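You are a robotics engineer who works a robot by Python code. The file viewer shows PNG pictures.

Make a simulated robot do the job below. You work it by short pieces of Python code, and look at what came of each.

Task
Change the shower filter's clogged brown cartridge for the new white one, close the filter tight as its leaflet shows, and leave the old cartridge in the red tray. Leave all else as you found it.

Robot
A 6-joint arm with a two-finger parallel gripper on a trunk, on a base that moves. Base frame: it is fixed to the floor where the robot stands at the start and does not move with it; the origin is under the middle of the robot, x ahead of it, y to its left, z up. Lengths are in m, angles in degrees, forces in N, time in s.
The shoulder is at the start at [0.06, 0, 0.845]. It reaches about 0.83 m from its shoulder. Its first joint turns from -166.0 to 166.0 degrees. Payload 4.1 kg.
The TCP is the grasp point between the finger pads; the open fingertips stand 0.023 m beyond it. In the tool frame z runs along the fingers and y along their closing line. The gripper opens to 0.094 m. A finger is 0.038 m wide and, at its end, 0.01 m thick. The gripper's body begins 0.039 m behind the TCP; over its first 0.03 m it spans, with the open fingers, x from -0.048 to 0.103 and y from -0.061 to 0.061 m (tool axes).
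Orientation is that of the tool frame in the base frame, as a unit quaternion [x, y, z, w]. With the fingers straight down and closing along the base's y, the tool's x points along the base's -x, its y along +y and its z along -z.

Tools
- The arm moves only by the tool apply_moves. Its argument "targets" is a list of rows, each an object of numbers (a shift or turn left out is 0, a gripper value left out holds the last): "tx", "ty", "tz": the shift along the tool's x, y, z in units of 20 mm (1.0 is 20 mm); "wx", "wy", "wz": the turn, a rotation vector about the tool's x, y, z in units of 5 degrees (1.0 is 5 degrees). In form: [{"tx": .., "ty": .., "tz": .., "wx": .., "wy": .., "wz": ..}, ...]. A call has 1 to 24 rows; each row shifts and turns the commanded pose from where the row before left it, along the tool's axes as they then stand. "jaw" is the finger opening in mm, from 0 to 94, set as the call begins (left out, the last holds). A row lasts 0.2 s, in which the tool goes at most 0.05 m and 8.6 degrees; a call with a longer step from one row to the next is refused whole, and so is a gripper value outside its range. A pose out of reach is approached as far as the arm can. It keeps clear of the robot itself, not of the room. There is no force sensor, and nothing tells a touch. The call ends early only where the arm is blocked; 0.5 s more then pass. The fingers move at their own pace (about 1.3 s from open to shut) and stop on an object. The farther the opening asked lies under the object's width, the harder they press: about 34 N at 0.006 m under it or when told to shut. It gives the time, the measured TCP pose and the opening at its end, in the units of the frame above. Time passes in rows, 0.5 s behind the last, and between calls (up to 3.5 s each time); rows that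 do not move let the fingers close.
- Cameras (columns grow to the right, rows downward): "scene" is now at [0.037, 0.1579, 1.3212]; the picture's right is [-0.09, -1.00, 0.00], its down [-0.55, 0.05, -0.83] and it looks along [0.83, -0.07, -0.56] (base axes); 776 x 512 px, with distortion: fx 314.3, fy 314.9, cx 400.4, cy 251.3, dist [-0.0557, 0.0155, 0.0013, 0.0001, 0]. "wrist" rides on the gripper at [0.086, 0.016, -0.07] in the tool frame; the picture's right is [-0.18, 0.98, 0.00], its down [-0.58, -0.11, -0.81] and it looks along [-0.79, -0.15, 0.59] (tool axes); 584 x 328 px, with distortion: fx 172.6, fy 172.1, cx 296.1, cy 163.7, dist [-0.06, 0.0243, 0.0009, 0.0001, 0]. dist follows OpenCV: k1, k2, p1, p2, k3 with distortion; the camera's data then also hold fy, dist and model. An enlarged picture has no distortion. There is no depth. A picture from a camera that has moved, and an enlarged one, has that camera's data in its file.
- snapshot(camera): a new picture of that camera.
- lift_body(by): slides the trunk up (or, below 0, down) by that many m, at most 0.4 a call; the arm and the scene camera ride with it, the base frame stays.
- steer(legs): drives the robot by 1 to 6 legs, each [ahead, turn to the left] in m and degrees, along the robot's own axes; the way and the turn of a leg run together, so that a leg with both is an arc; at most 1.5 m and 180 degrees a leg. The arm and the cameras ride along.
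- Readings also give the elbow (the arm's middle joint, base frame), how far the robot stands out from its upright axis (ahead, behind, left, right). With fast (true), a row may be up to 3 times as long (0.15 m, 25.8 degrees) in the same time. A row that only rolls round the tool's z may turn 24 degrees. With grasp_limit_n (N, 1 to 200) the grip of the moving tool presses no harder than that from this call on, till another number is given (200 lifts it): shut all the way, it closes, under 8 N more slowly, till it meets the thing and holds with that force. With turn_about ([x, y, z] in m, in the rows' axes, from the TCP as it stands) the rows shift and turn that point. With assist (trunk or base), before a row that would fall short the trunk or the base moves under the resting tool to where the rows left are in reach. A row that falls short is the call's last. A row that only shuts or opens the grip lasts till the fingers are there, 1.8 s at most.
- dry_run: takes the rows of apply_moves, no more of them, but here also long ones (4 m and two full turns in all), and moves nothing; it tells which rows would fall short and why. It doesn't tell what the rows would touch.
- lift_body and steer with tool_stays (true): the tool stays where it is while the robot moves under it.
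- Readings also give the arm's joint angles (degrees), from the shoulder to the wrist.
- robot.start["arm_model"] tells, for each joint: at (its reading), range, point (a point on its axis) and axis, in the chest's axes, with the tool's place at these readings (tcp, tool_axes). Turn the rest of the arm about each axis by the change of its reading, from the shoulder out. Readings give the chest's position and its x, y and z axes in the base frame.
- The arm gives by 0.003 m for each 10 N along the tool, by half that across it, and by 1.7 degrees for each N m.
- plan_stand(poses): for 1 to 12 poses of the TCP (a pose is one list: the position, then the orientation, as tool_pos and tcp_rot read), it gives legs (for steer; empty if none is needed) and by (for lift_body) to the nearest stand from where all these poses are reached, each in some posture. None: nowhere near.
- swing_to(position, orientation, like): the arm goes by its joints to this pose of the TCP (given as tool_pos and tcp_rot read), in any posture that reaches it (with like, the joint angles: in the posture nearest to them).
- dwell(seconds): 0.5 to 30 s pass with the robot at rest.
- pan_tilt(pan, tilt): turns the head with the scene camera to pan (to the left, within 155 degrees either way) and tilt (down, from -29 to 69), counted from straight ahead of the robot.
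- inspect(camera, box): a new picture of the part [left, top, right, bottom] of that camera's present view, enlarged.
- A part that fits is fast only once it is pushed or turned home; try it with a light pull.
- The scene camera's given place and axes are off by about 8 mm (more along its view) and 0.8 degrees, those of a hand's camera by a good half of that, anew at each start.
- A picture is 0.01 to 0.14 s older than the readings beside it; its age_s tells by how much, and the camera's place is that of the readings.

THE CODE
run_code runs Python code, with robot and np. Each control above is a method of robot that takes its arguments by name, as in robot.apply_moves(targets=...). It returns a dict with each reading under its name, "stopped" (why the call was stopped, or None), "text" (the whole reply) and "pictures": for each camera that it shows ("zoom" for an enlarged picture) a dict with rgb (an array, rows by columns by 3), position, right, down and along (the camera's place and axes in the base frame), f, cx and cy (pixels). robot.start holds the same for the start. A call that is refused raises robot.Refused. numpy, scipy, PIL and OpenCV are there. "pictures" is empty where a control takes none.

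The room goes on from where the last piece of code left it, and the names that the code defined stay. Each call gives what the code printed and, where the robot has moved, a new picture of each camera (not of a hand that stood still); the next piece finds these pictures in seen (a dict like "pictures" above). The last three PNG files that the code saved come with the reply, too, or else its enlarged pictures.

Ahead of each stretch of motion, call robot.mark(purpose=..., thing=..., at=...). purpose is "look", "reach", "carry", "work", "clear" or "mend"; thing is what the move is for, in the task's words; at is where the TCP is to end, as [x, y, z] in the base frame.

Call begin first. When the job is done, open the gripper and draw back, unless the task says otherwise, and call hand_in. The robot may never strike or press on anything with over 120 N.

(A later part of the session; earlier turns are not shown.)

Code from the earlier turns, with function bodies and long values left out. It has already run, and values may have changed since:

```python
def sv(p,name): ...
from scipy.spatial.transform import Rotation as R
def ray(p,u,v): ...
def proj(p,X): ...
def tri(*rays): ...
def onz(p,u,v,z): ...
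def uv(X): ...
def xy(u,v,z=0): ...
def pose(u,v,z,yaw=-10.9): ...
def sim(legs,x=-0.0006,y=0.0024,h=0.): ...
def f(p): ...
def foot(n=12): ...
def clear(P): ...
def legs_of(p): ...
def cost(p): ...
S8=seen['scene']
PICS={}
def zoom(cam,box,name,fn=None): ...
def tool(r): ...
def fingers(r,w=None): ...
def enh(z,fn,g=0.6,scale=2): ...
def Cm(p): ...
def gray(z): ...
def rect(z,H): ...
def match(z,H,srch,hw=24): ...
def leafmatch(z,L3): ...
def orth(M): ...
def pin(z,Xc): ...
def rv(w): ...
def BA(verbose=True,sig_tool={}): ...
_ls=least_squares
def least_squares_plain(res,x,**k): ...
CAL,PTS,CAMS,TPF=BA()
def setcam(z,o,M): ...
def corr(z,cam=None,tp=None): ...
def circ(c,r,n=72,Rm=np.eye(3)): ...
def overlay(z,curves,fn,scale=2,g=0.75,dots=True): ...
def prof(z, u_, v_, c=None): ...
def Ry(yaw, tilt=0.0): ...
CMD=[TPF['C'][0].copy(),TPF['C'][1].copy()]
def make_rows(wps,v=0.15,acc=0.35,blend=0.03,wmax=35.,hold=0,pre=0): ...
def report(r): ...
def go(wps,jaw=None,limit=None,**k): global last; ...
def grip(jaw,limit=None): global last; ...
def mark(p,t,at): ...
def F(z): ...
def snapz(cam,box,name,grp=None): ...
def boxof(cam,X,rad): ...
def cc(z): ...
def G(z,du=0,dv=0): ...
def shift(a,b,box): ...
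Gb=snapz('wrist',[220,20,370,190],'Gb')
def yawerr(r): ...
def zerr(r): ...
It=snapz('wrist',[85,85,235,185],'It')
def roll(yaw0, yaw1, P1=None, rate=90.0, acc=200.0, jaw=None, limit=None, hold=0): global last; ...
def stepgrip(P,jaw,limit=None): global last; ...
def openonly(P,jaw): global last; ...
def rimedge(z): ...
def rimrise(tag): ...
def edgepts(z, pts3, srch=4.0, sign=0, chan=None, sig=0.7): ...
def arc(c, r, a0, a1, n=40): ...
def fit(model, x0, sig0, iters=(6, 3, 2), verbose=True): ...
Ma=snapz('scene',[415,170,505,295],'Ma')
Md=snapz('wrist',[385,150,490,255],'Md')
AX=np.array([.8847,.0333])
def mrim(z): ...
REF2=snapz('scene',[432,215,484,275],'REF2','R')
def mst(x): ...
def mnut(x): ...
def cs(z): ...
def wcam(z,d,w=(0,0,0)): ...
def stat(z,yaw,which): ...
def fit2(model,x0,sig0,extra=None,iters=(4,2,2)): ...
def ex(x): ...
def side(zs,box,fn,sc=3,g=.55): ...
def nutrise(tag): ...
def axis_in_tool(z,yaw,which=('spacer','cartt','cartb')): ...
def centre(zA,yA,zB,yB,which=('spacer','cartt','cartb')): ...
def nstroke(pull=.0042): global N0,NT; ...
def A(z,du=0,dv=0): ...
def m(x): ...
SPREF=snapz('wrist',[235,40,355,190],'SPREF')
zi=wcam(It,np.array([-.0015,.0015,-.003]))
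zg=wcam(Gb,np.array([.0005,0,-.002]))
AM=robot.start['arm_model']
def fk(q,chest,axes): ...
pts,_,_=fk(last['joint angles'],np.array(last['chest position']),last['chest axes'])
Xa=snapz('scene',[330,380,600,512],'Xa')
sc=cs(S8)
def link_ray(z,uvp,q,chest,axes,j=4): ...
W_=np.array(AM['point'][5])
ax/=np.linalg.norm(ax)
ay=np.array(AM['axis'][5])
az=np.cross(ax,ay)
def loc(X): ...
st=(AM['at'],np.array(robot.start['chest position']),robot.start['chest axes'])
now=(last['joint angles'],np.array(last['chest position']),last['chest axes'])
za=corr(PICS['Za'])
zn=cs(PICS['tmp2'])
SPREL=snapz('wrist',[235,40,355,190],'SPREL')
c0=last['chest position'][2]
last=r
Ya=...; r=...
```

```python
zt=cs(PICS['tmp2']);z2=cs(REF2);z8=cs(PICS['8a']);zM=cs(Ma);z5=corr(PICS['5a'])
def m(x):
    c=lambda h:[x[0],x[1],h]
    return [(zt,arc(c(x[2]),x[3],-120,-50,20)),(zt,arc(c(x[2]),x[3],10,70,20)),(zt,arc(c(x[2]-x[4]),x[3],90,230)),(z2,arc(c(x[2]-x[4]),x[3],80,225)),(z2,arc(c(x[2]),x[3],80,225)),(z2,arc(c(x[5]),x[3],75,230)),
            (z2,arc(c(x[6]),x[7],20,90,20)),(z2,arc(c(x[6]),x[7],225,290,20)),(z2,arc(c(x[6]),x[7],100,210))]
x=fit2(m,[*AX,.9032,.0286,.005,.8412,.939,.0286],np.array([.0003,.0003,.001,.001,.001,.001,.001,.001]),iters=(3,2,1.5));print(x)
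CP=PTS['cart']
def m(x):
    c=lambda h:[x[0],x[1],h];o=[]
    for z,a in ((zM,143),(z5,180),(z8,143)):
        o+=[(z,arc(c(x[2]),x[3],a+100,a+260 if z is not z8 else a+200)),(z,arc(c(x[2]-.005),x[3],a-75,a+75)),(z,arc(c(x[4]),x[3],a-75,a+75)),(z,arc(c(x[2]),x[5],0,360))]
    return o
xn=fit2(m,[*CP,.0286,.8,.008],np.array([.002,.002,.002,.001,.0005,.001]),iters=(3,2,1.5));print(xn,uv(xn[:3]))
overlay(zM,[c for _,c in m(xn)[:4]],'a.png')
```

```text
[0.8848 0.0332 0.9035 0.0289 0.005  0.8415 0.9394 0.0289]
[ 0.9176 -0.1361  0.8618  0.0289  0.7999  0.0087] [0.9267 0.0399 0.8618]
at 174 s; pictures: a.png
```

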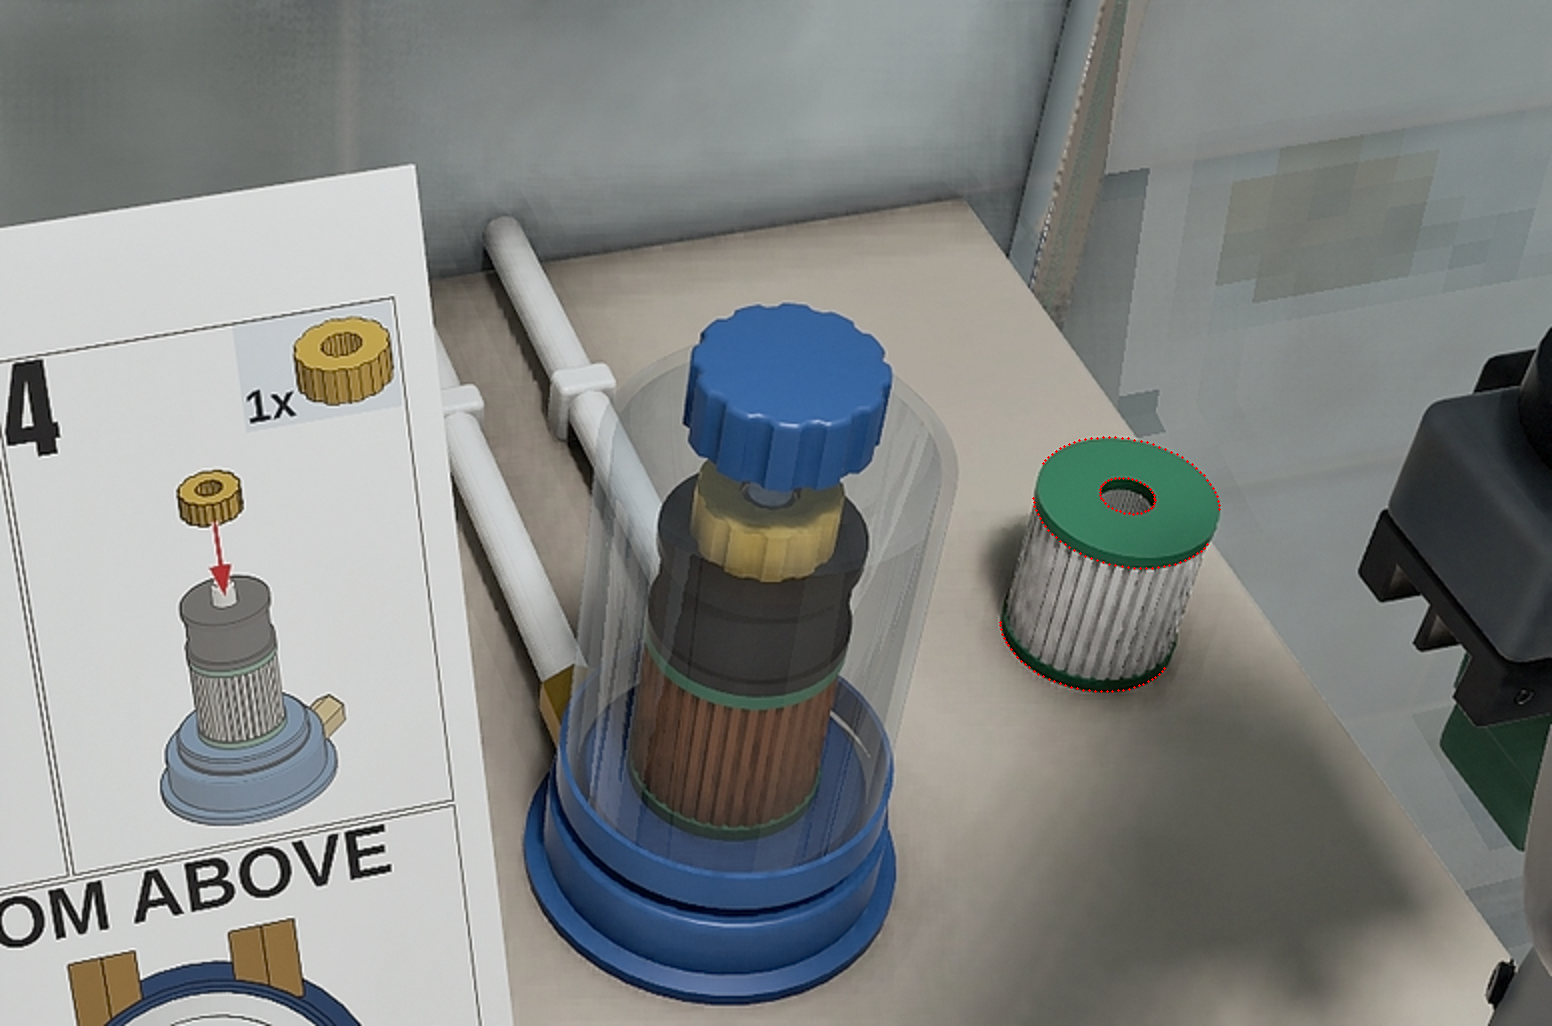

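```python
NEW=xn[:3].copy();AX=np.array([.8848,.0332]);RC=.0289
def stat(z,yaw,which):
    a=180+yaw;c=lambda h:[*AX,h];o=[]
    if 'flange' in which: o+=[(z,arc(c(.8001),.0578,a-90,a+90))]
    if 'spacer' in which: o+=[(z,arc(c(.9394),RC,a-110,a+110))]
    if 'rod' in which: o+=[(z,arc(c(.9538),.006,0,360))]
    if 'cartb' in which: o+=[(z,arc(c(.8415),RC,a-65,a+65))]
    if 'cartt' in which: o+=[(z,arc(c(.9035),RC,a-70,a+70))]
    if 'capl' in which: o+=[(z,arc(c(.8985),RC,a-65,a+65))]
    if 'capb' in which: o+=[(z,arc(c(.9035),RC,a+85,a+150,20)),(z,arc(c(.9035),RC,a-150,a-85,20))]
    return o
Yc=snapz('wrist',[235,0,355,170],'Yc')
def m(x): return stat(wcam(Yc,x[:3],x[3:6]),0,['flange','cartb'])+stat(wcam(Ya,x[:3],x[3:6]),0,['capl','capb'])
d0=np.array(last['tool_pos'])-CMD[0]
x=fit2(m,[*d0,0,0,0],np.array([.001,.001,.001,.003,.003,.003]),iters=(6,3,2));print('offset',x*1e3,'tcp',CMD[0]+x[:3])
overlay(wcam(Yc,x[:3],x[3:6]),[c for _,c in m(x)],'a.png',g=.6)
assert np.abs(x[:3]-d0).max()<.003
go([(np.array([*AX,.9182])-x[:3],)],v=.02,jaw=72)
grip(0)
OLD0=snapz('wrist',[235,0,355,170],'OLD0');OLDCMD=CMD[0].copy();enh(OLD0,'b.png',.6)
```

```text
offset [ 1.7407 -2.2992 -1.4468 -0.9997  2.2677  0.0044] tcp [0.8862 0.0311 0.9211]
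t 174.5 cmd [0.8831 0.0355 0.9196] uv [0.8604 0.2018 0.9196] meas-cmd mm [ 0.5 -2.8 -3.8] deg [-0.09  0.24  0.23] jaw 0.0722 q [15.3, 41.7, 0.0, 106.5, -0.4, 31.9, -13.5] chest z 1.1527 stopped None
t 175.8 cmd [0.8831 0.0355 0.9196] uv [0.8604 0.2018 0.9196] meas-cmd mm [ 0.5 -2.7 -3.5] deg [-0.09  0.24  0.23] jaw 0.057 q [15.3, 41.7, 0.0, 106.5, -0.4, 31.9, -13.5] chest z 1.1527 stopped None
at 176 s; pictures: scene, wrist, a.png, b.png
```

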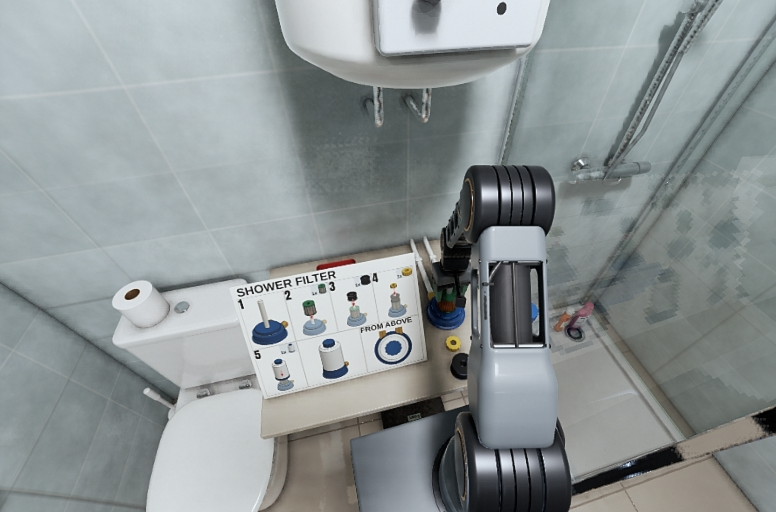

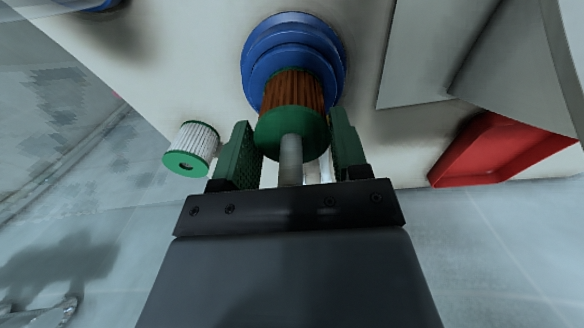

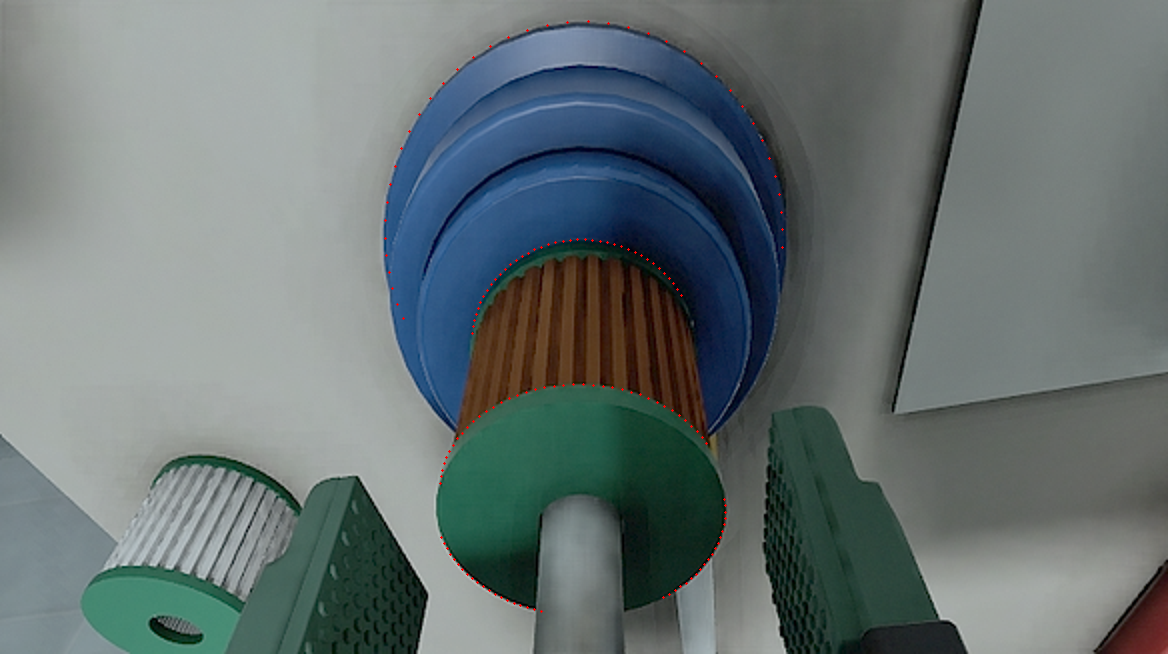

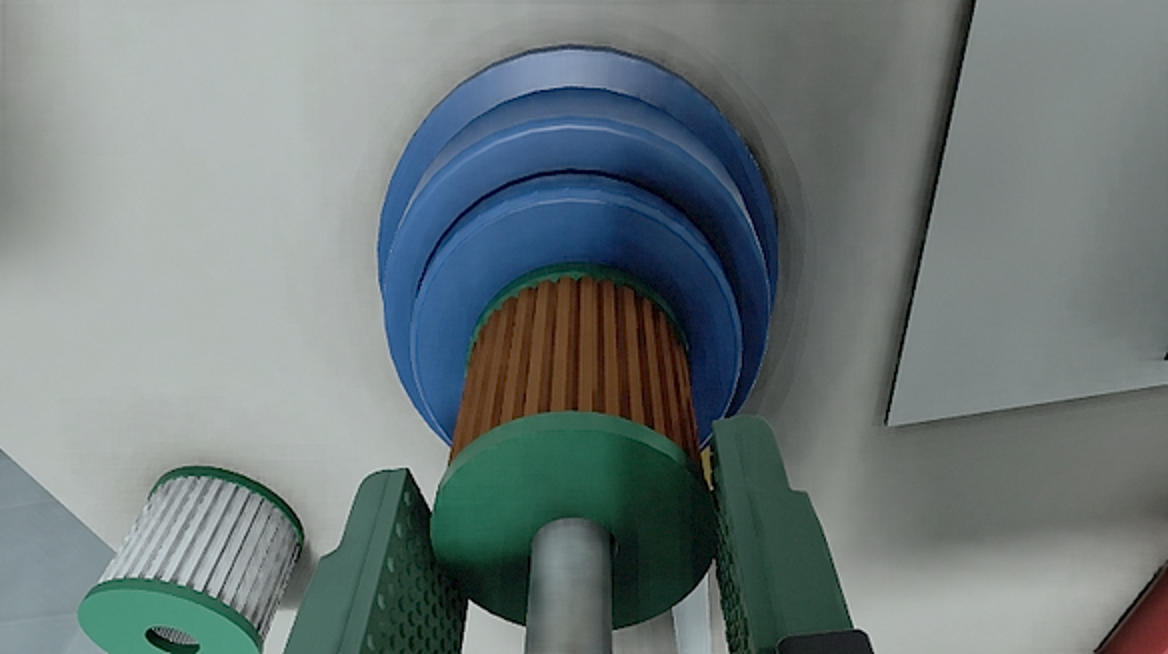

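```python
def m(x): return stat(wcam(OLD0,x[:3],x[3:6]),0,['flange','cartb','capl','capb'])
d0=np.array(last['tool_pos'])-CMD[0]
x=fit2(m,[*d0,0,0,0],np.array([.001,.001,.001,.003,.003,.003]),iters=(5,3,2));OLDTCP=CMD[0]+x[:3];print('tcp',OLDTCP,x[3:]*1e3)
PT=xy(1.003,.487,.8045+OLDTCP[2]-.8415)
mark('carry','old brown cartridge',PT)
r=go([(CMD[0]+[0,0,.007],)],v=.02)
w=snapz('wrist',[235,0,355,170],'tmp');s=shift(OLD0,w,(235,190,345,240));print('in hand',s,'base',shift(OLD0,w,(235,15,345,100)))
if abs(s[1])<1.5 and zerr(r)>-7:
    r=go([(A(1.045,dv=.0005),)],v=.08)
    w=snapz('wrist',[235,0,355,170],'OLDUP');print('in hand',shift(OLD0,w,(235,190,345,240)))
enh(w,'a.png',.6);z=snapz('scene',[410,215,500,335],'OLDUPs');enh(z,'b.png',.6)
```

```text
tcp [0.8839 0.0335 0.9181] [2.129  2.0277 0.0141]
t 176.8 cmd [0.8831 0.0355 0.9266] uv [0.8604 0.2018 0.9266] meas-cmd mm [ 1.1 -1.3 -0.1] deg [-0.08  0.35  0.23] jaw 0.057 q [15.2, 40.7, 0.0, 106.6, -0.4, 32.9, -13.3] chest z 1.1527 stopped None
in hand [-0.    0.01  0.99] base [ 0.36 -5.91  0.94]
t 179.1 cmd [0.8846 0.0339 1.045 ] uv [0.8622 0.2006 1.045 ] meas-cmd mm [-0.2  0.1 -0.2] deg [-0.09  0.24  0.23] jaw 0.057 q [15.4, 25.9, 0.0, 105.9, -0.2, 48.3, -13.7] chest z 1.1527 stopped None
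in hand [0.   0.13 0.95]
at 179 s; pictures: scene, wrist, a.png, b.png
```

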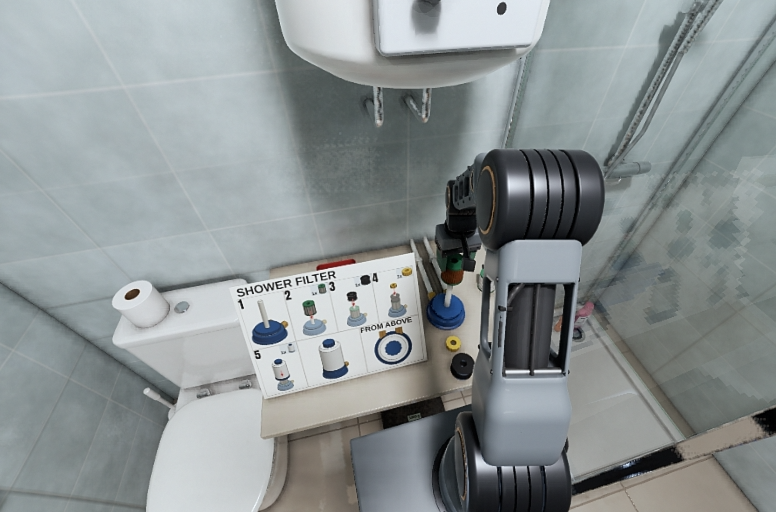

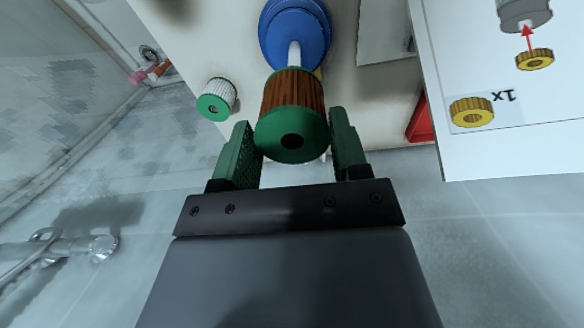

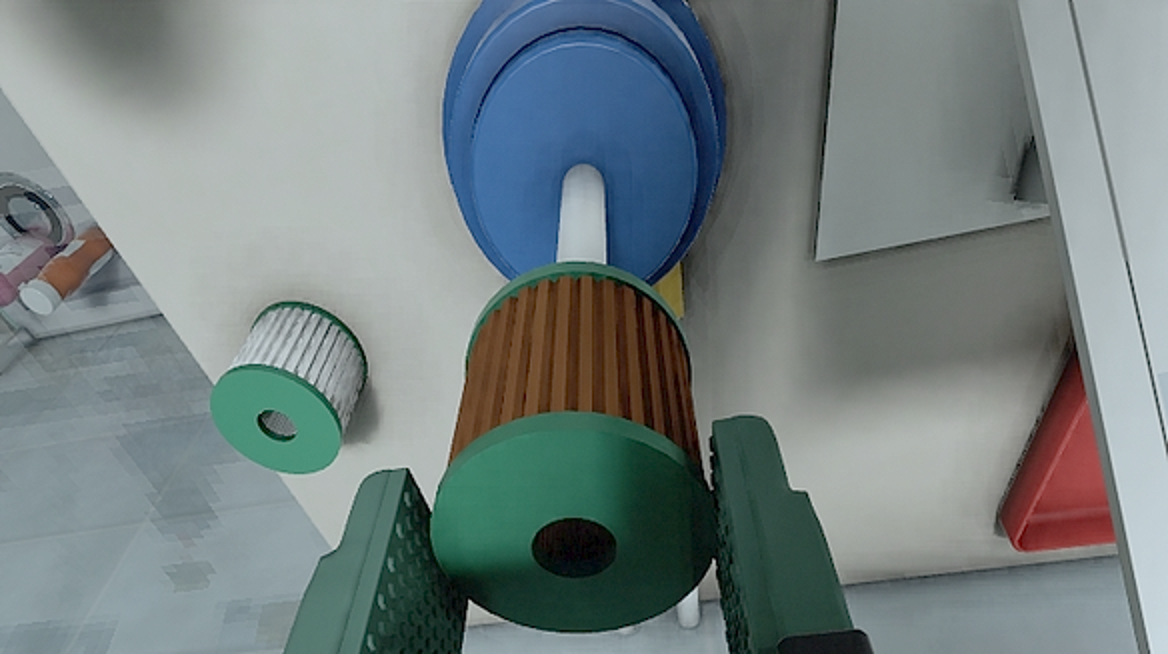

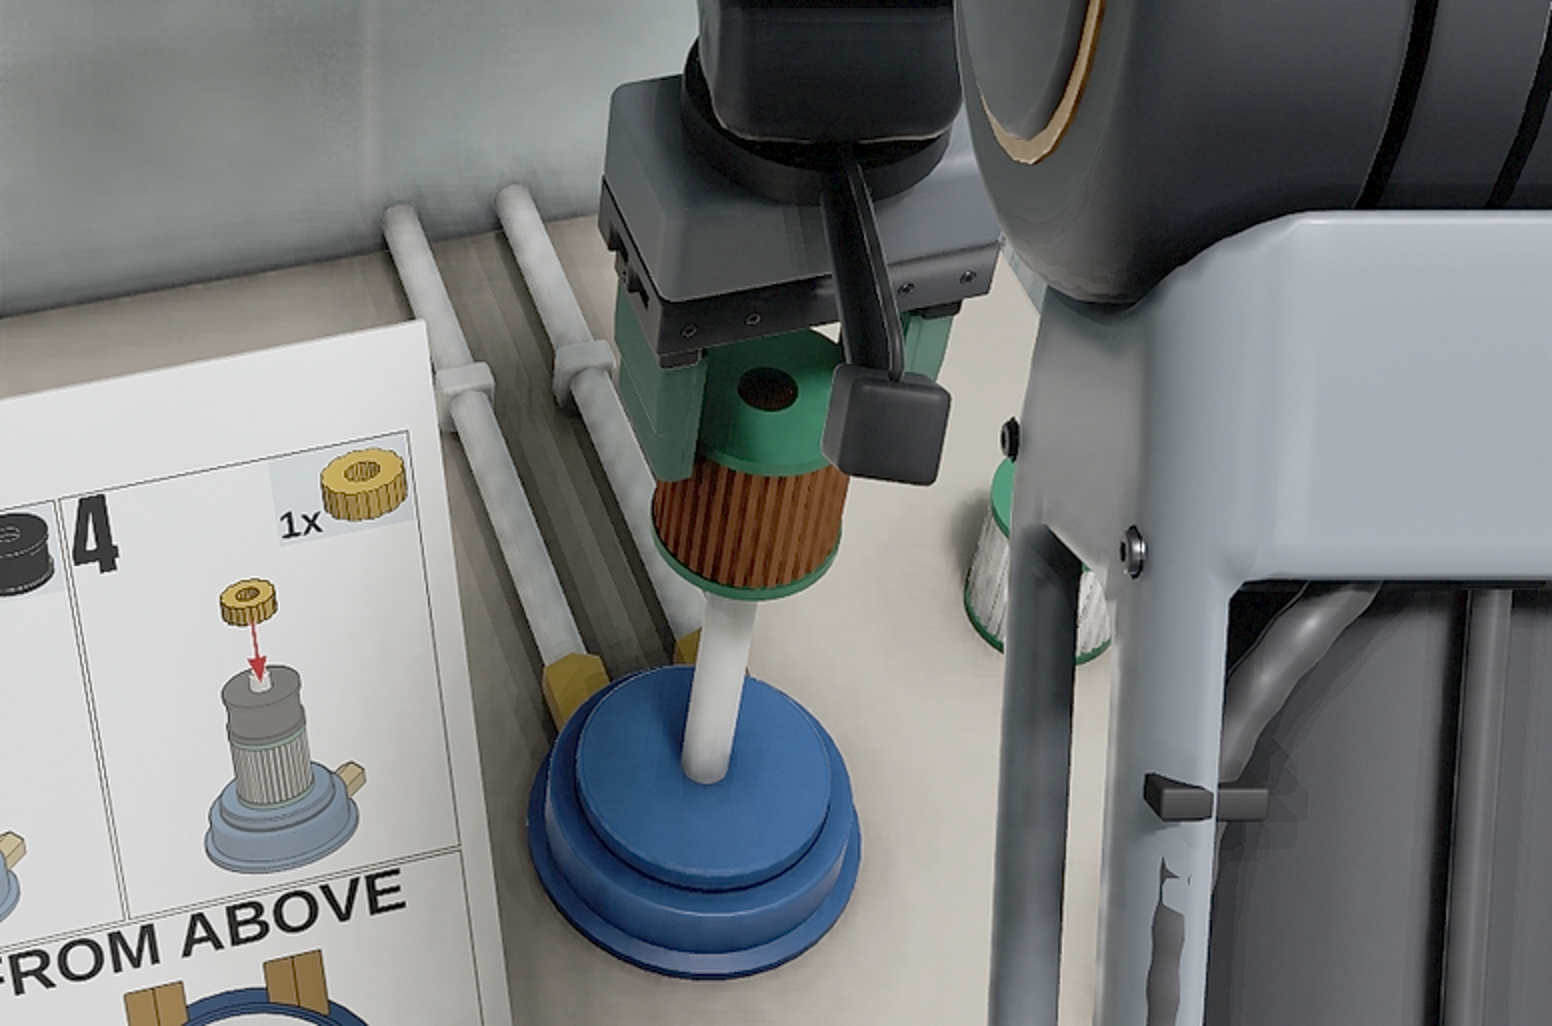

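```python
def ik(P,Rt,q0,chest,axes):
    idx=[0,1,3,4,5,6];T0=np.array(AM['tool_axes']).T
    def res(x):
        q=np.zeros(7);q[idx]=x;pts,rots,Ax=fk(q,chest,axes)
        return np.r_[(pts[-1]-P)*10,R.from_matrix(Rt.T@Ax@rots[-1][0]@T0).as_rotvec()]
    s=_ls(res,np.array(q0)[idx],method='lm');q=np.zeros(7);q[idx]=s.x;return q,np.abs(s.fun).max()
gu,gv=np.meshgrid(np.linspace(0,1,40),np.linspace(.294,.73,60))
LEAF=np.array([xy(.732+a*.153,b,.8+a*.267) for a,b in zip(gu.ravel(),gv.ravel())])
GUS=np.array([xy(.732+a*.12+(1-a)*b*.195,v_,.8+a*.21) for a in np.linspace(0,1,15) for b in np.linspace(0,1,15) for v_ in (.38,.64)])
OBST=np.vstack([LEAF,GUS])
def boxd(Pts,lo,hi): return np.linalg.norm(np.maximum(np.maximum(lo-Pts,Pts-hi),0),axis=1).min()
def segd(Pts,a,b):
    t=np.clip((Pts-a)@(b-a)/((b-a)@(b-a)),0,1);return np.linalg.norm(Pts-a-t[:,None]*(b-a),axis=1).min()
def check(poses):
    q=last['joint angles'];ch=np.array(last['chest position'])
    for P,Rt in poses:
        q,e=ik(P,Rt,q,ch,last['chest axes']);pts,_,_=fk(q,ch,last['chest axes']);L=(OBST-P)@Rt
        body=min(boxd(L,np.array([-.048,-.061,-.11]),np.array([.035,.061,.023])),boxd(L,np.array([0,-.005,-.11]),np.array([.105,.038,-.039])))
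        print(uv(P).round(3),'err %.0e'%e,'body %.3f'%body,'wrist %.3f'%(segd(OBST,pts[5],pts[6])-.055),'forearm %.3f'%(segd(OBST,pts[4],pts[5])-.042),'elbow %.3f'%(segd(OBST,pts[3],pts[4])-.07),'elbow at',uv(pts[3]).round(2),q.round(0))
wps=[(xy(1.005,.19,1.03),Ry(65)),(xy(1.003,.487,1.0),Ry(90)),(PT+[0,0,.025],)]
rows,poses=make_rows(wps,v=.15,wmax=42,blend=[.05,.05]);print(len(rows),PT,uv(PT));check(poses[1::2]+[(PT,Ry(90))])
print(robot.dry_run(targets=rows[:24])['text'])
```

```text
23 [1.077  0.2886 0.8811] [1.003  0.487  0.8811]
[0.879 0.199 1.043] err 2e-15 body 0.032 wrist 0.071 forearm 0.138 elbow 0.283 elbow at [0.61 0.26 1.41] [ 15.  28.   0. 102.   0.  50. -21.]
[0.916 0.197 1.039] err 2e-15 body 0.041 wrist 0.074 forearm 0.139 elbow 0.258 elbow at [0.63 0.26 1.39] [ 14.  34.   0.  93.   0.  53. -37.]
[0.953 0.194 1.035] err 2e-15 body 0.059 wrist 0.088 forearm 0.147 elbow 0.232 elbow at [0.66 0.26 1.37] [ 14.  41.   0.  82.   0.  57. -53.]
[0.988 0.194 1.031] err 2e-15 body 0.079 wrist 0.105 forearm 0.156 elbow 0.205 elbow at [0.68 0.26 1.34] [ 13.  47.   0.  71.   0.  61. -69.]
[1.004 0.226 1.026] err 2e-15 body 0.075 wrist 0.097 forearm 0.145 elbow 0.189 elbow at [0.69 0.27 1.33] [ 10.  50.   0.  67.   0.  63. -76.]
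[1.004 0.285 1.02 ] err 2e-15 body 0.056 wrist 0.079 forearm 0.130 elbow 0.184 elbow at [0.69 0.3  1.33] [  4.  49.   0.  69.   0.  61. -75.]
[1.004 0.344 1.014] err 2e-15 body 0.052 wrist 0.076 forearm 0.125 elbow 0.180 elbow at [0.69 0.32 1.33] [ -2.  50.   0.  69.   0.  61. -74.]
[1.004 0.404 1.008] err 7e-16 body 0.054 wrist 0.073 forearm 0.119 elbow 0.172 elbow at [0.7  0.35 1.32] [ -8.  52.   0.  67.   0.  61. -73.]
[1.003 0.461 1.   ] err 2e-15 body 0.056 wrist 0.070 forearm 0.111 elbow 0.159 elbow at [0.7  0.38 1.3 ] [-14.  55.   0.  62.   0.  62. -73.]
[1.003 0.486 0.963] err 2e-15 body 0.057 wrist 0.063 forearm 0.081 elbow 0.130 elbow at [0.71 0.39 1.28] [-16.  60.   0.  59.   0.  60. -72.]
[1.003 0.487 0.913] err 4e-15 body 0.071 wrist 0.063 forearm 0.045 elbow 0.093 elbow at [0.72 0.4  1.25] [-16.  66.   0.  58.   0.  56. -72.]
[1.003 0.487 0.881] err 3e-15 body 0.076 wrist 0.063 forearm 0.022 elbow 0.068 elbow at [0.72 0.4  1.23] [-16.  70.   0.  56.   0.  54. -72.]
every row is in reach
at 179 s; pictures: scene, wrist
```

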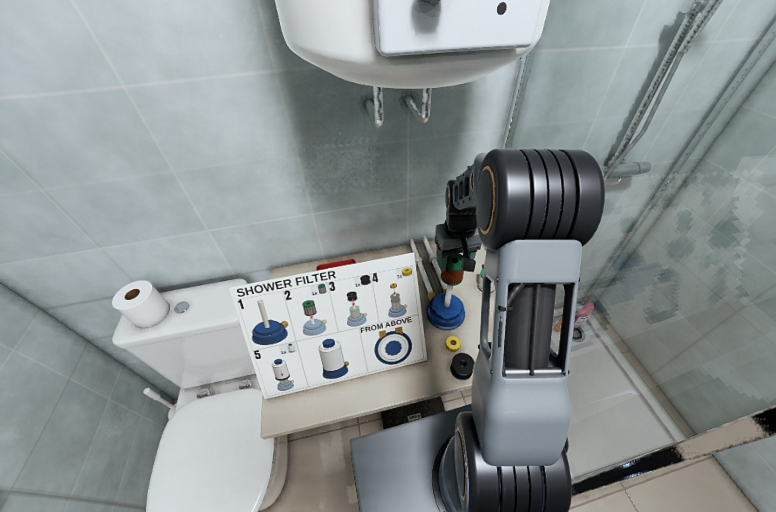

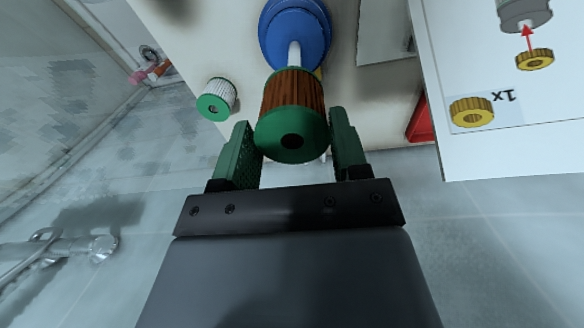

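```python
r=go(wps,v=.15,wmax=42,blend=[.05,.05])
TA=snapz('wrist',[170,0,420,190],'TA');TB=snapz('scene',[220,150,450,400],'TB')
zw=cc(TA)
rim=np.array([xy(a,b,.83) for a,b in [(.951,.43),(1.119,.441),(1.12,.563),(.95,.557),(.951,.43)]]);rimp=np.vstack([np.linspace(rim[i],rim[i+1],25) for i in range(4)])
overlay(zw,[rimp,circ([*PT[:2],.804],RC)],'a.png',g=.6);enh(TB,'b.png',.8)
```

```text
t 184.1 cmd [1.077  0.2886 0.9061] uv [1.003  0.487  0.9061] meas-cmd mm [-1.2 -0.8 -1.6] deg [ 0.15 -0.18  0.44] jaw 0.057 q [-15.8, 66.7, 0.0, 58.0, 0.2, 55.3, -73.0] chest z 1.1527 stopped None
at 184 s; pictures: scene, wrist, a.png, b.png
```

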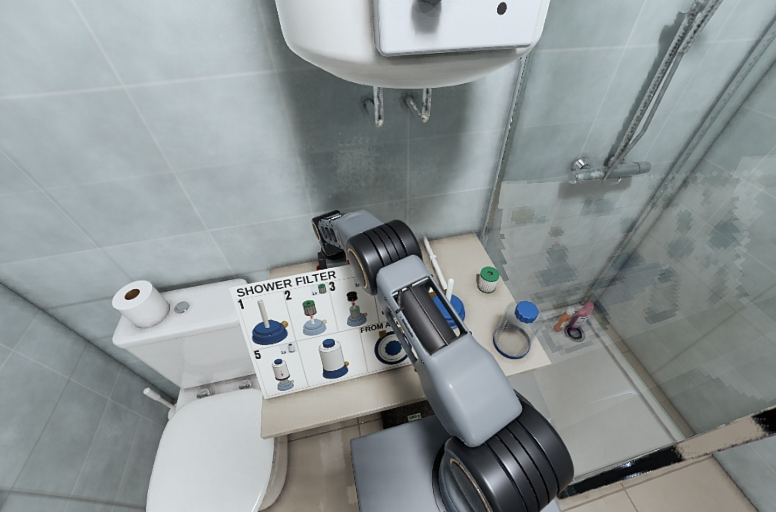

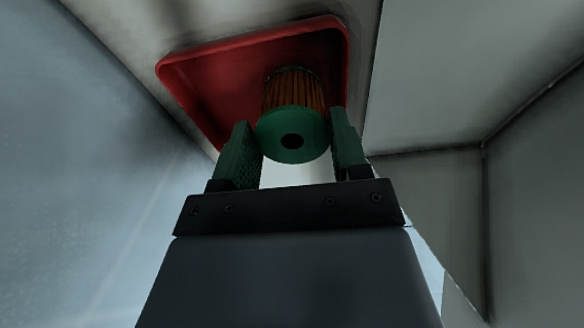

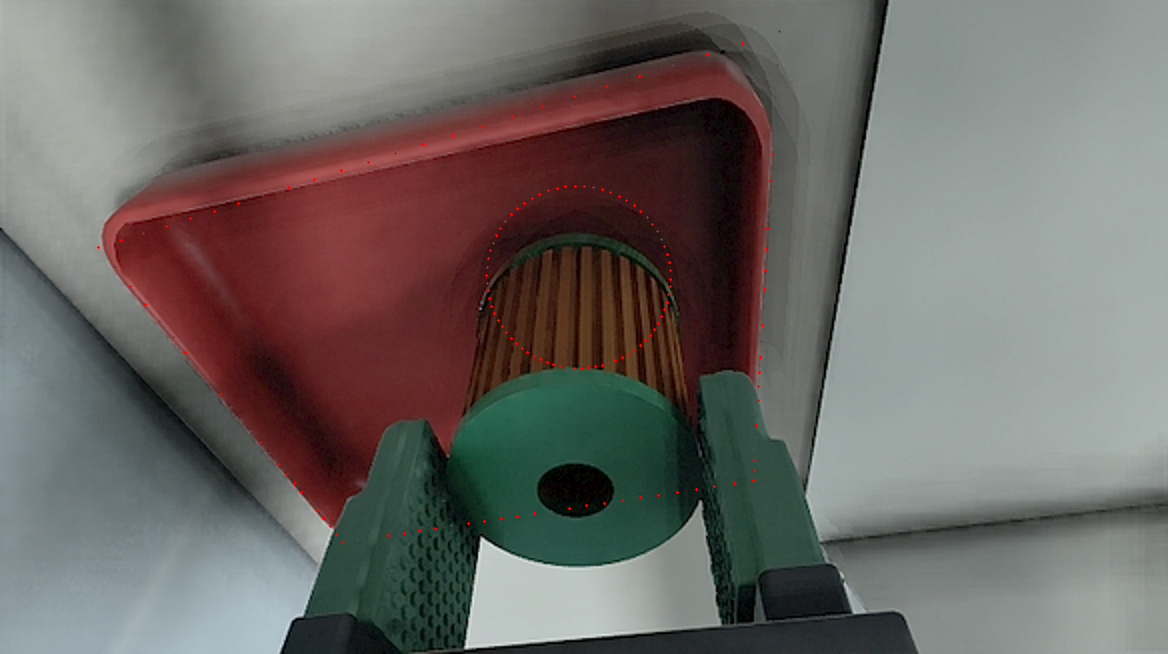

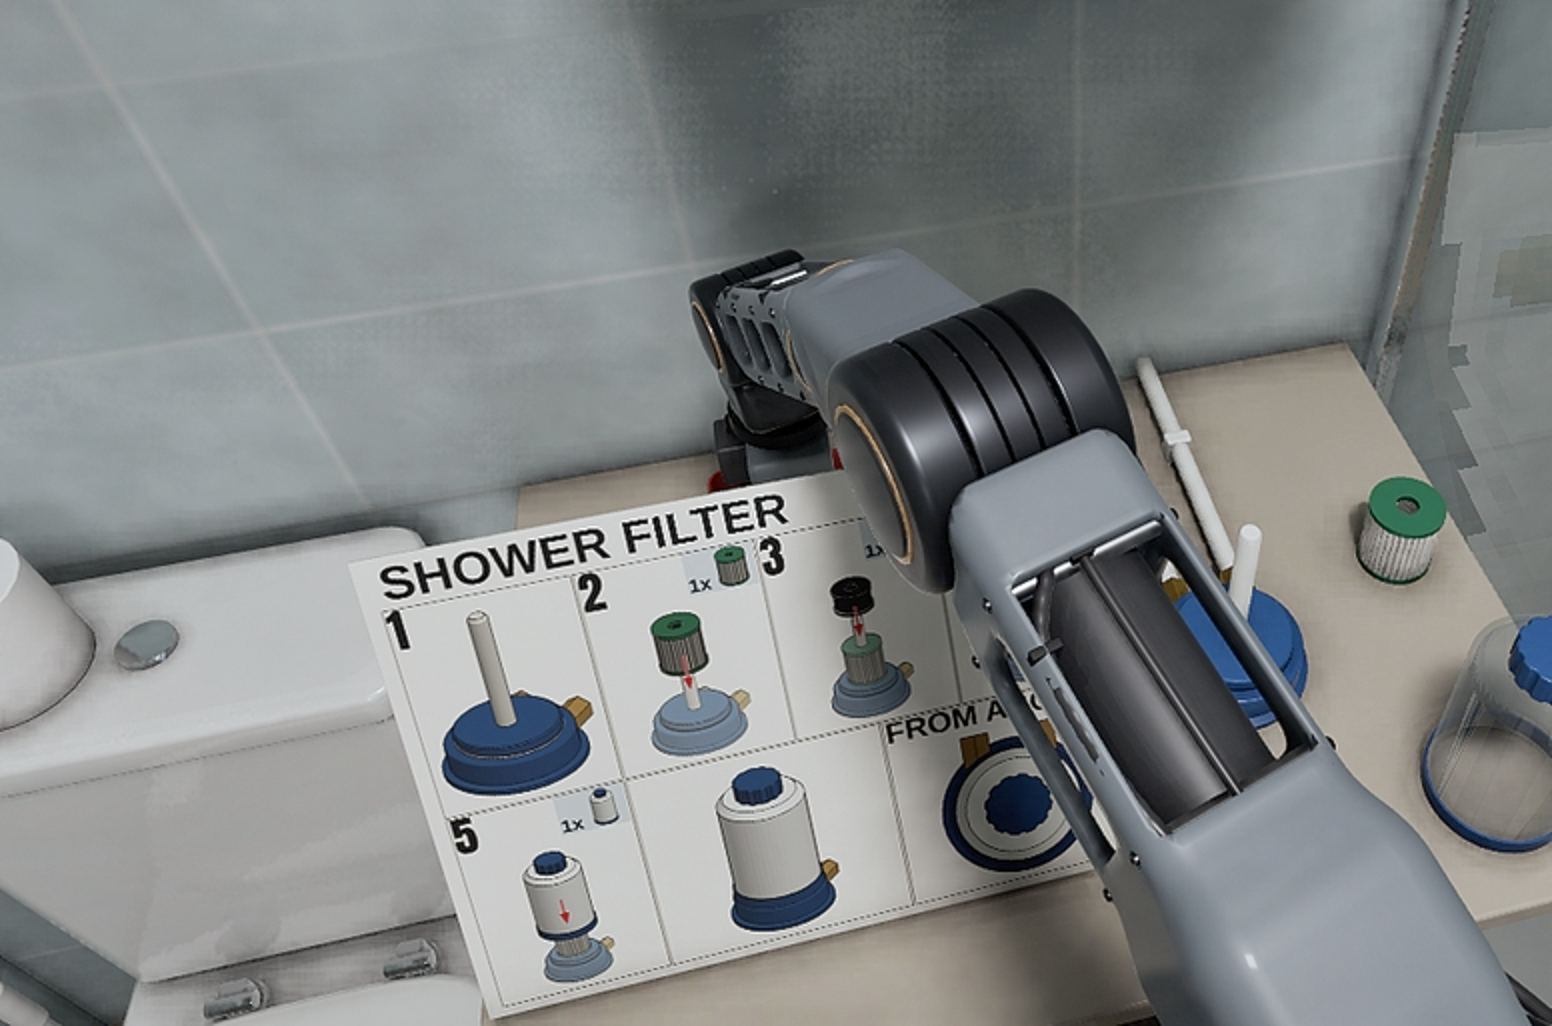

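```python
r=go([(PT+[0,0,.0005],)],v=.03)
TC=snapz('wrist',[170,0,420,190],'TC');enh(TC,'a.png',.5)
TD=snapz('wrist',[250,40,340,110],'TD');enh(TD,'b.png',.4)
z=snapz('scene',[220,150,450,400],'TE');print('leaflet',shift(TB,z,(190,260,330,400)))
print('in hand',shift(TA,TC,(240,175,340,270)))
```

```text
t 185.5 cmd [1.077  0.2886 0.8816] uv [1.003  0.487  0.8816] meas-cmd mm [-1.2  0.  -0.8] deg [ 0.15 -0.18  0.44] jaw 0.057 q [-15.8, 69.7, 0.0, 56.5, 0.2, 53.7, -73.0] chest z 1.1527 stopped None
leaflet [-0.01  0.01  1.  ]
in hand [-0.05  0.01  0.91]
at 186 s; pictures: scene, wrist, a.png, b.png
```

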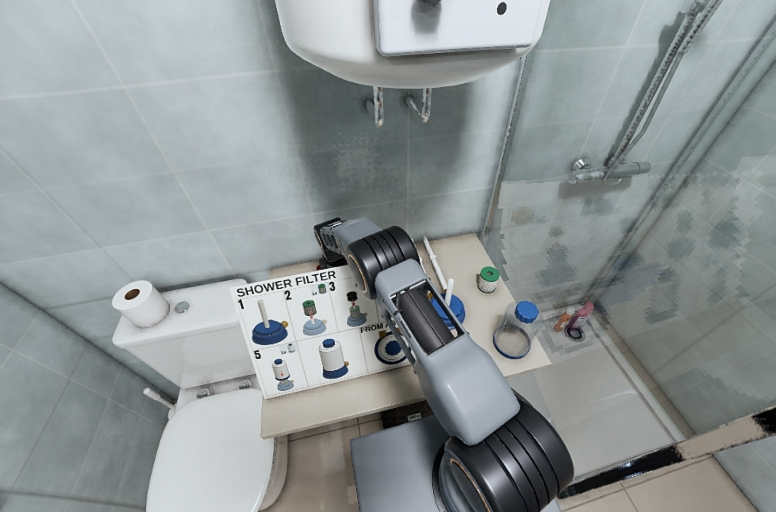

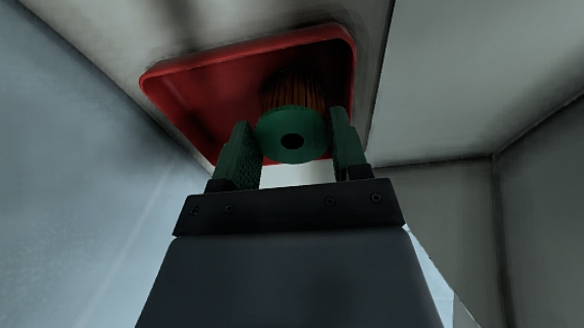

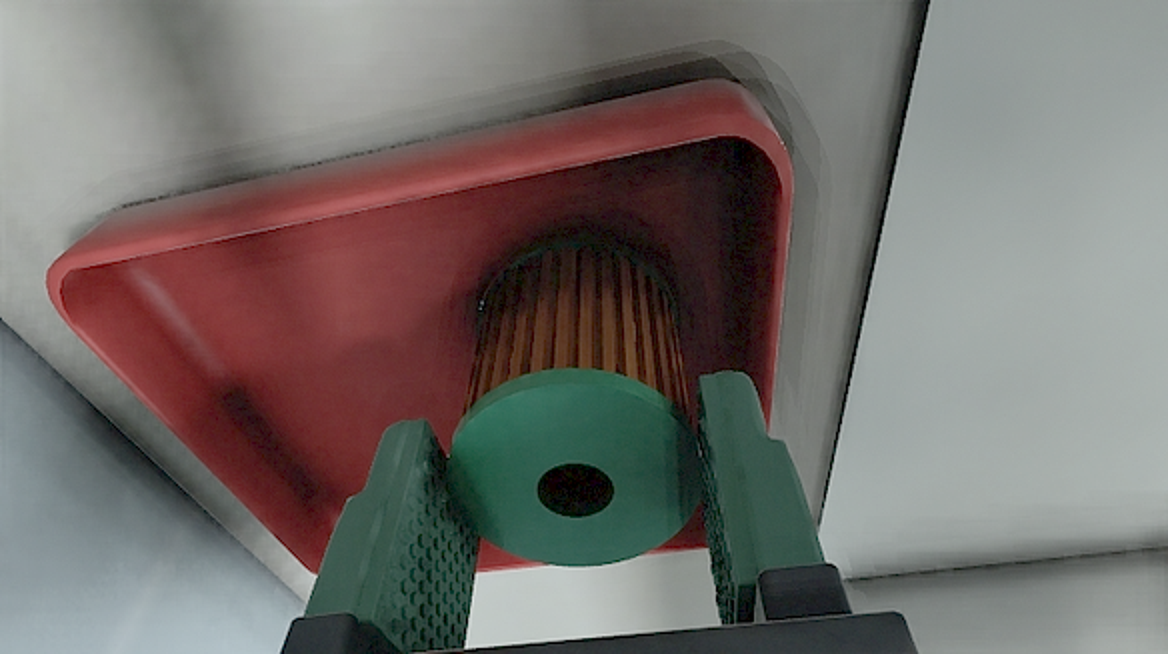

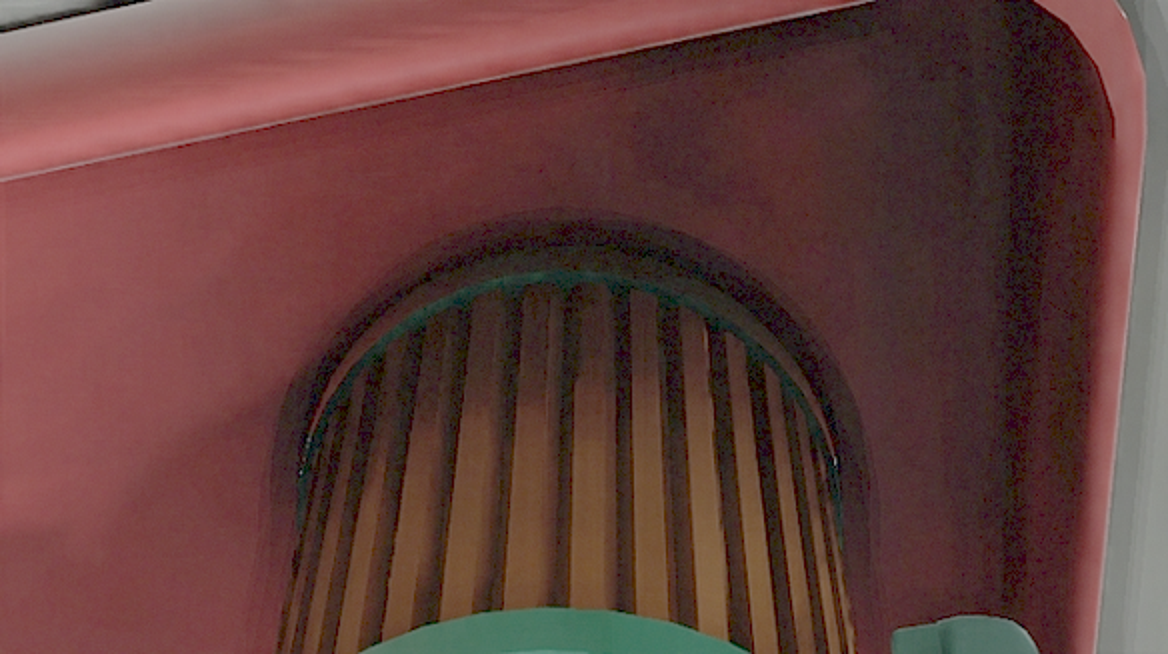

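```python
go([(CMD[0]-[0,0,.0012],)],v=.02)
mark('clear','old brown cartridge',xy(1.003,.487,1.0))
grip(76)
w=snapz('wrist',[170,0,420,190],'TF');print('settled',shift(TC,w,(240,175,340,270)));enh(w,'c.png',.5)
PNEW=np.array([NEW[0],NEW[1],.8765])
mark('reach','new white cartridge',PNEW)
wps=[(xy(1.003,.487,1.0),),(xy(1.003,.19,1.02),Ry(55)),(PNEW+[0,0,.09],Ry(0)),(PNEW+[0,0,.008],)]
rows,poses=make_rows(wps,v=.17,wmax=42,blend=[.04,.05,.04]);print(len(rows));check(poses[1::3])
```

```text
t 186.1 cmd [1.077  0.2886 0.8804] uv [1.003  0.487  0.8804] meas-cmd mm [-0.8 -2.3 -0.8] deg [ 0.15 -0.18  0.44] jaw 0.057 q [-15.8, 69.7, 0.0, 56.6, 0.2, 53.5, -73.0] chest z 1.1528 stopped None
t 187.2 cmd [1.077  0.2886 0.8804] uv [1.003  0.487  0.8804] meas-cmd mm [-2.1 -0.8 -0.7] deg [ 0.15 -0.18  0.44] jaw 0.0762 q [-15.9, 69.7, 0.0, 56.8, 0.2, 53.4, -72.9] chest z 1.1527 stopped None
settled [-2.09 -1.53  0.91]
24
[1.003 0.487 0.908] err 6e-16 body 0.074 wrist 0.063 forearm 0.041 elbow 0.089 elbow at [0.72 0.4  1.24] [-16.  67.   0.  58.   0.  56. -72.]
[1.003 0.473 0.994] err 2e-15 body 0.057 wrist 0.068 forearm 0.106 elbow 0.153 elbow at [0.7  0.38 1.29] [-15.  57.   0.  61.   0.  62. -73.]
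[1.003 0.38  1.007] err 2e-15 body 0.051 wrist 0.072 forearm 0.118 elbow 0.174 elbow at [0.7  0.34 1.32] [ -6.  51.   0.  68.   0.  60. -70.]
[1.003 0.28  1.014] err 2e-15 body 0.052 wrist 0.076 forearm 0.125 elbow 0.181 elbow at [0.69 0.29 1.33] [  4.  50.   0.  70.   0.  60. -68.]
[0.997 0.185 1.015] err 4e-16 body 0.094 wrist 0.110 forearm 0.150 elbow 0.189 elbow at [0.69 0.25 1.32] [ 14.  51.   0.  68.   0.  61. -64.]
[0.965 0.115 0.993] err 2e-15 body 0.135 wrist 0.144 forearm 0.172 elbow 0.204 elbow at [0.68 0.22 1.32] [ 21.  51.   0.  72.   0.  57. -47.]
[0.932 0.051 0.965] err 2e-15 body 0.184 wrist 0.193 forearm 0.205 elbow 0.220 elbow at [0.67 0.18 1.31] [ 29.  53.   0.  74.   0.  53. -30.]
[0.927 0.04  0.891] err 4e-15 body 0.197 wrist 0.203 forearm 0.189 elbow 0.188 elbow at [0.69 0.17 1.27] [ 30.  61.   0.  72.   0.  47. -28.]
at 187 s; pictures: scene, wrist, c.png
```

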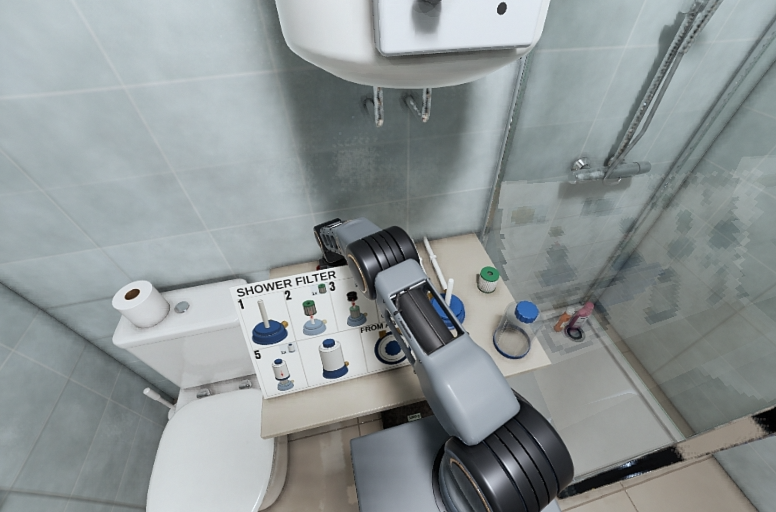

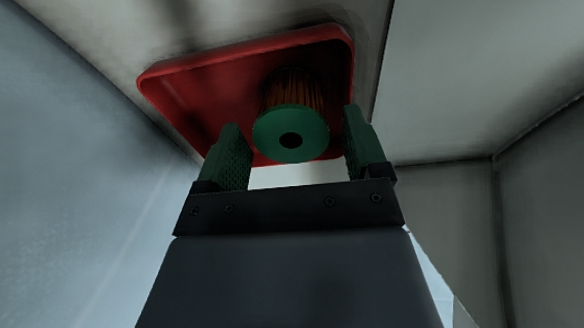

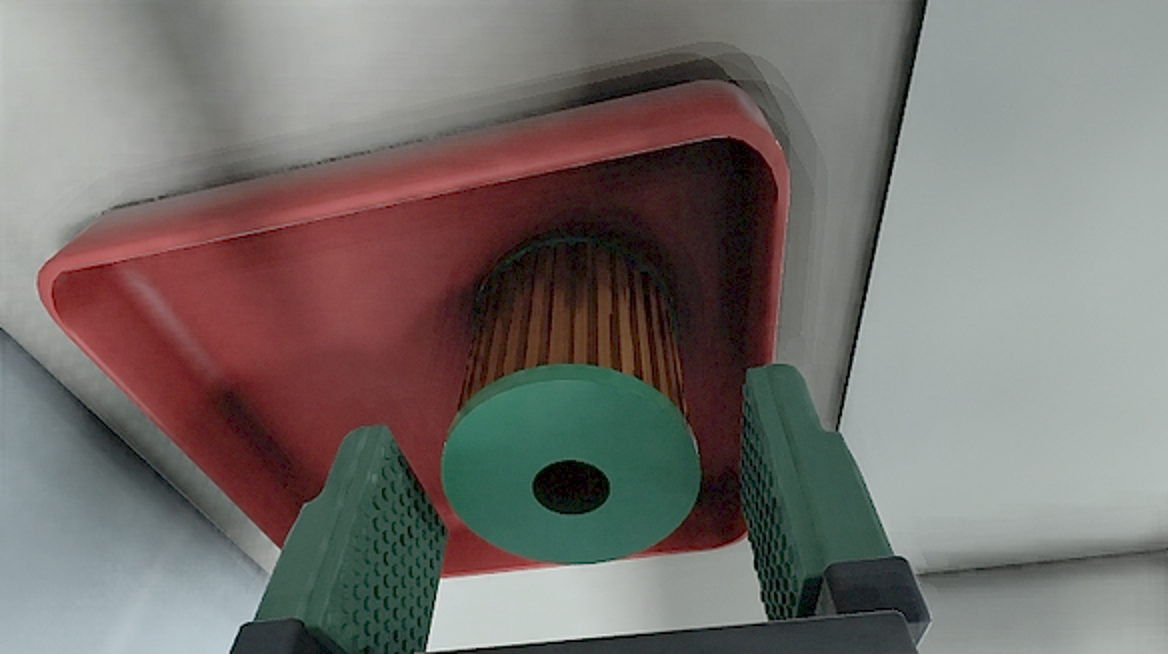

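```python
r=go(wps,v=.17,wmax=42,blend=[.04,.05,.04])
NA=snapz('wrist',[235,0,355,170],'NA')
def cart(z,c,top,yaw=0,Rm=None,hole=True):
    a=180+yaw;P=lambda h:[c[0],c[1],top-h]
    o=[arc(P(.062),RC,a-62,a+62),arc(P(.005),RC,a-62,a+62),arc(P(0),RC,a+95,a+265)]
    if hole: o.append(arc(P(0),.0087,0,360))
    if Rm is not None: o=[(k-P(0))@Rm.T+P(0) for k in o]
    return [(z,k) for k in o]
def m(x): return cart(wcam(NA,x[:3],x[3:6]),NEW,NEW[2])
d0=np.array(last['tool_pos'])-CMD[0]
x=fit2(m,[*d0,0,0,0],np.array([.0015,.0015,.001,.003,.003,.003]),iters=(7,3,2));print('offset',x*1e3,'tcp',CMD[0]+x[:3],'target',PNEW)
overlay(wcam(NA,x[:3],x[3:6]),[c for _,c in m(x)],'a.png',g=.6)
z=snapz('scene',[220,150,450,400],'TE');print('leaflet',shift(TB,z,(190,260,330,400)))
```

```text
t 192.5 cmd [ 0.9176 -0.1361  0.8845] uv [0.9267 0.0399 0.8845] meas-cmd mm [ 0.4 -0.1 -1. ] deg [-0.1   0.12  0.46] jaw 0.0762 q [29.8, 62.4, 0.0, 71.0, -0.3, 46.6, -28.3] chest z 1.1527 stopped None
offset [ 0.6708 -0.3083 -0.0276 -0.8771  1.8203  0.0016] tcp [ 0.9182 -0.1364  0.8845] target [ 0.9176 -0.1361  0.8765]
leaflet [-0.09  0.05  1.  ]
at 192 s; pictures: scene, wrist, a.png
```

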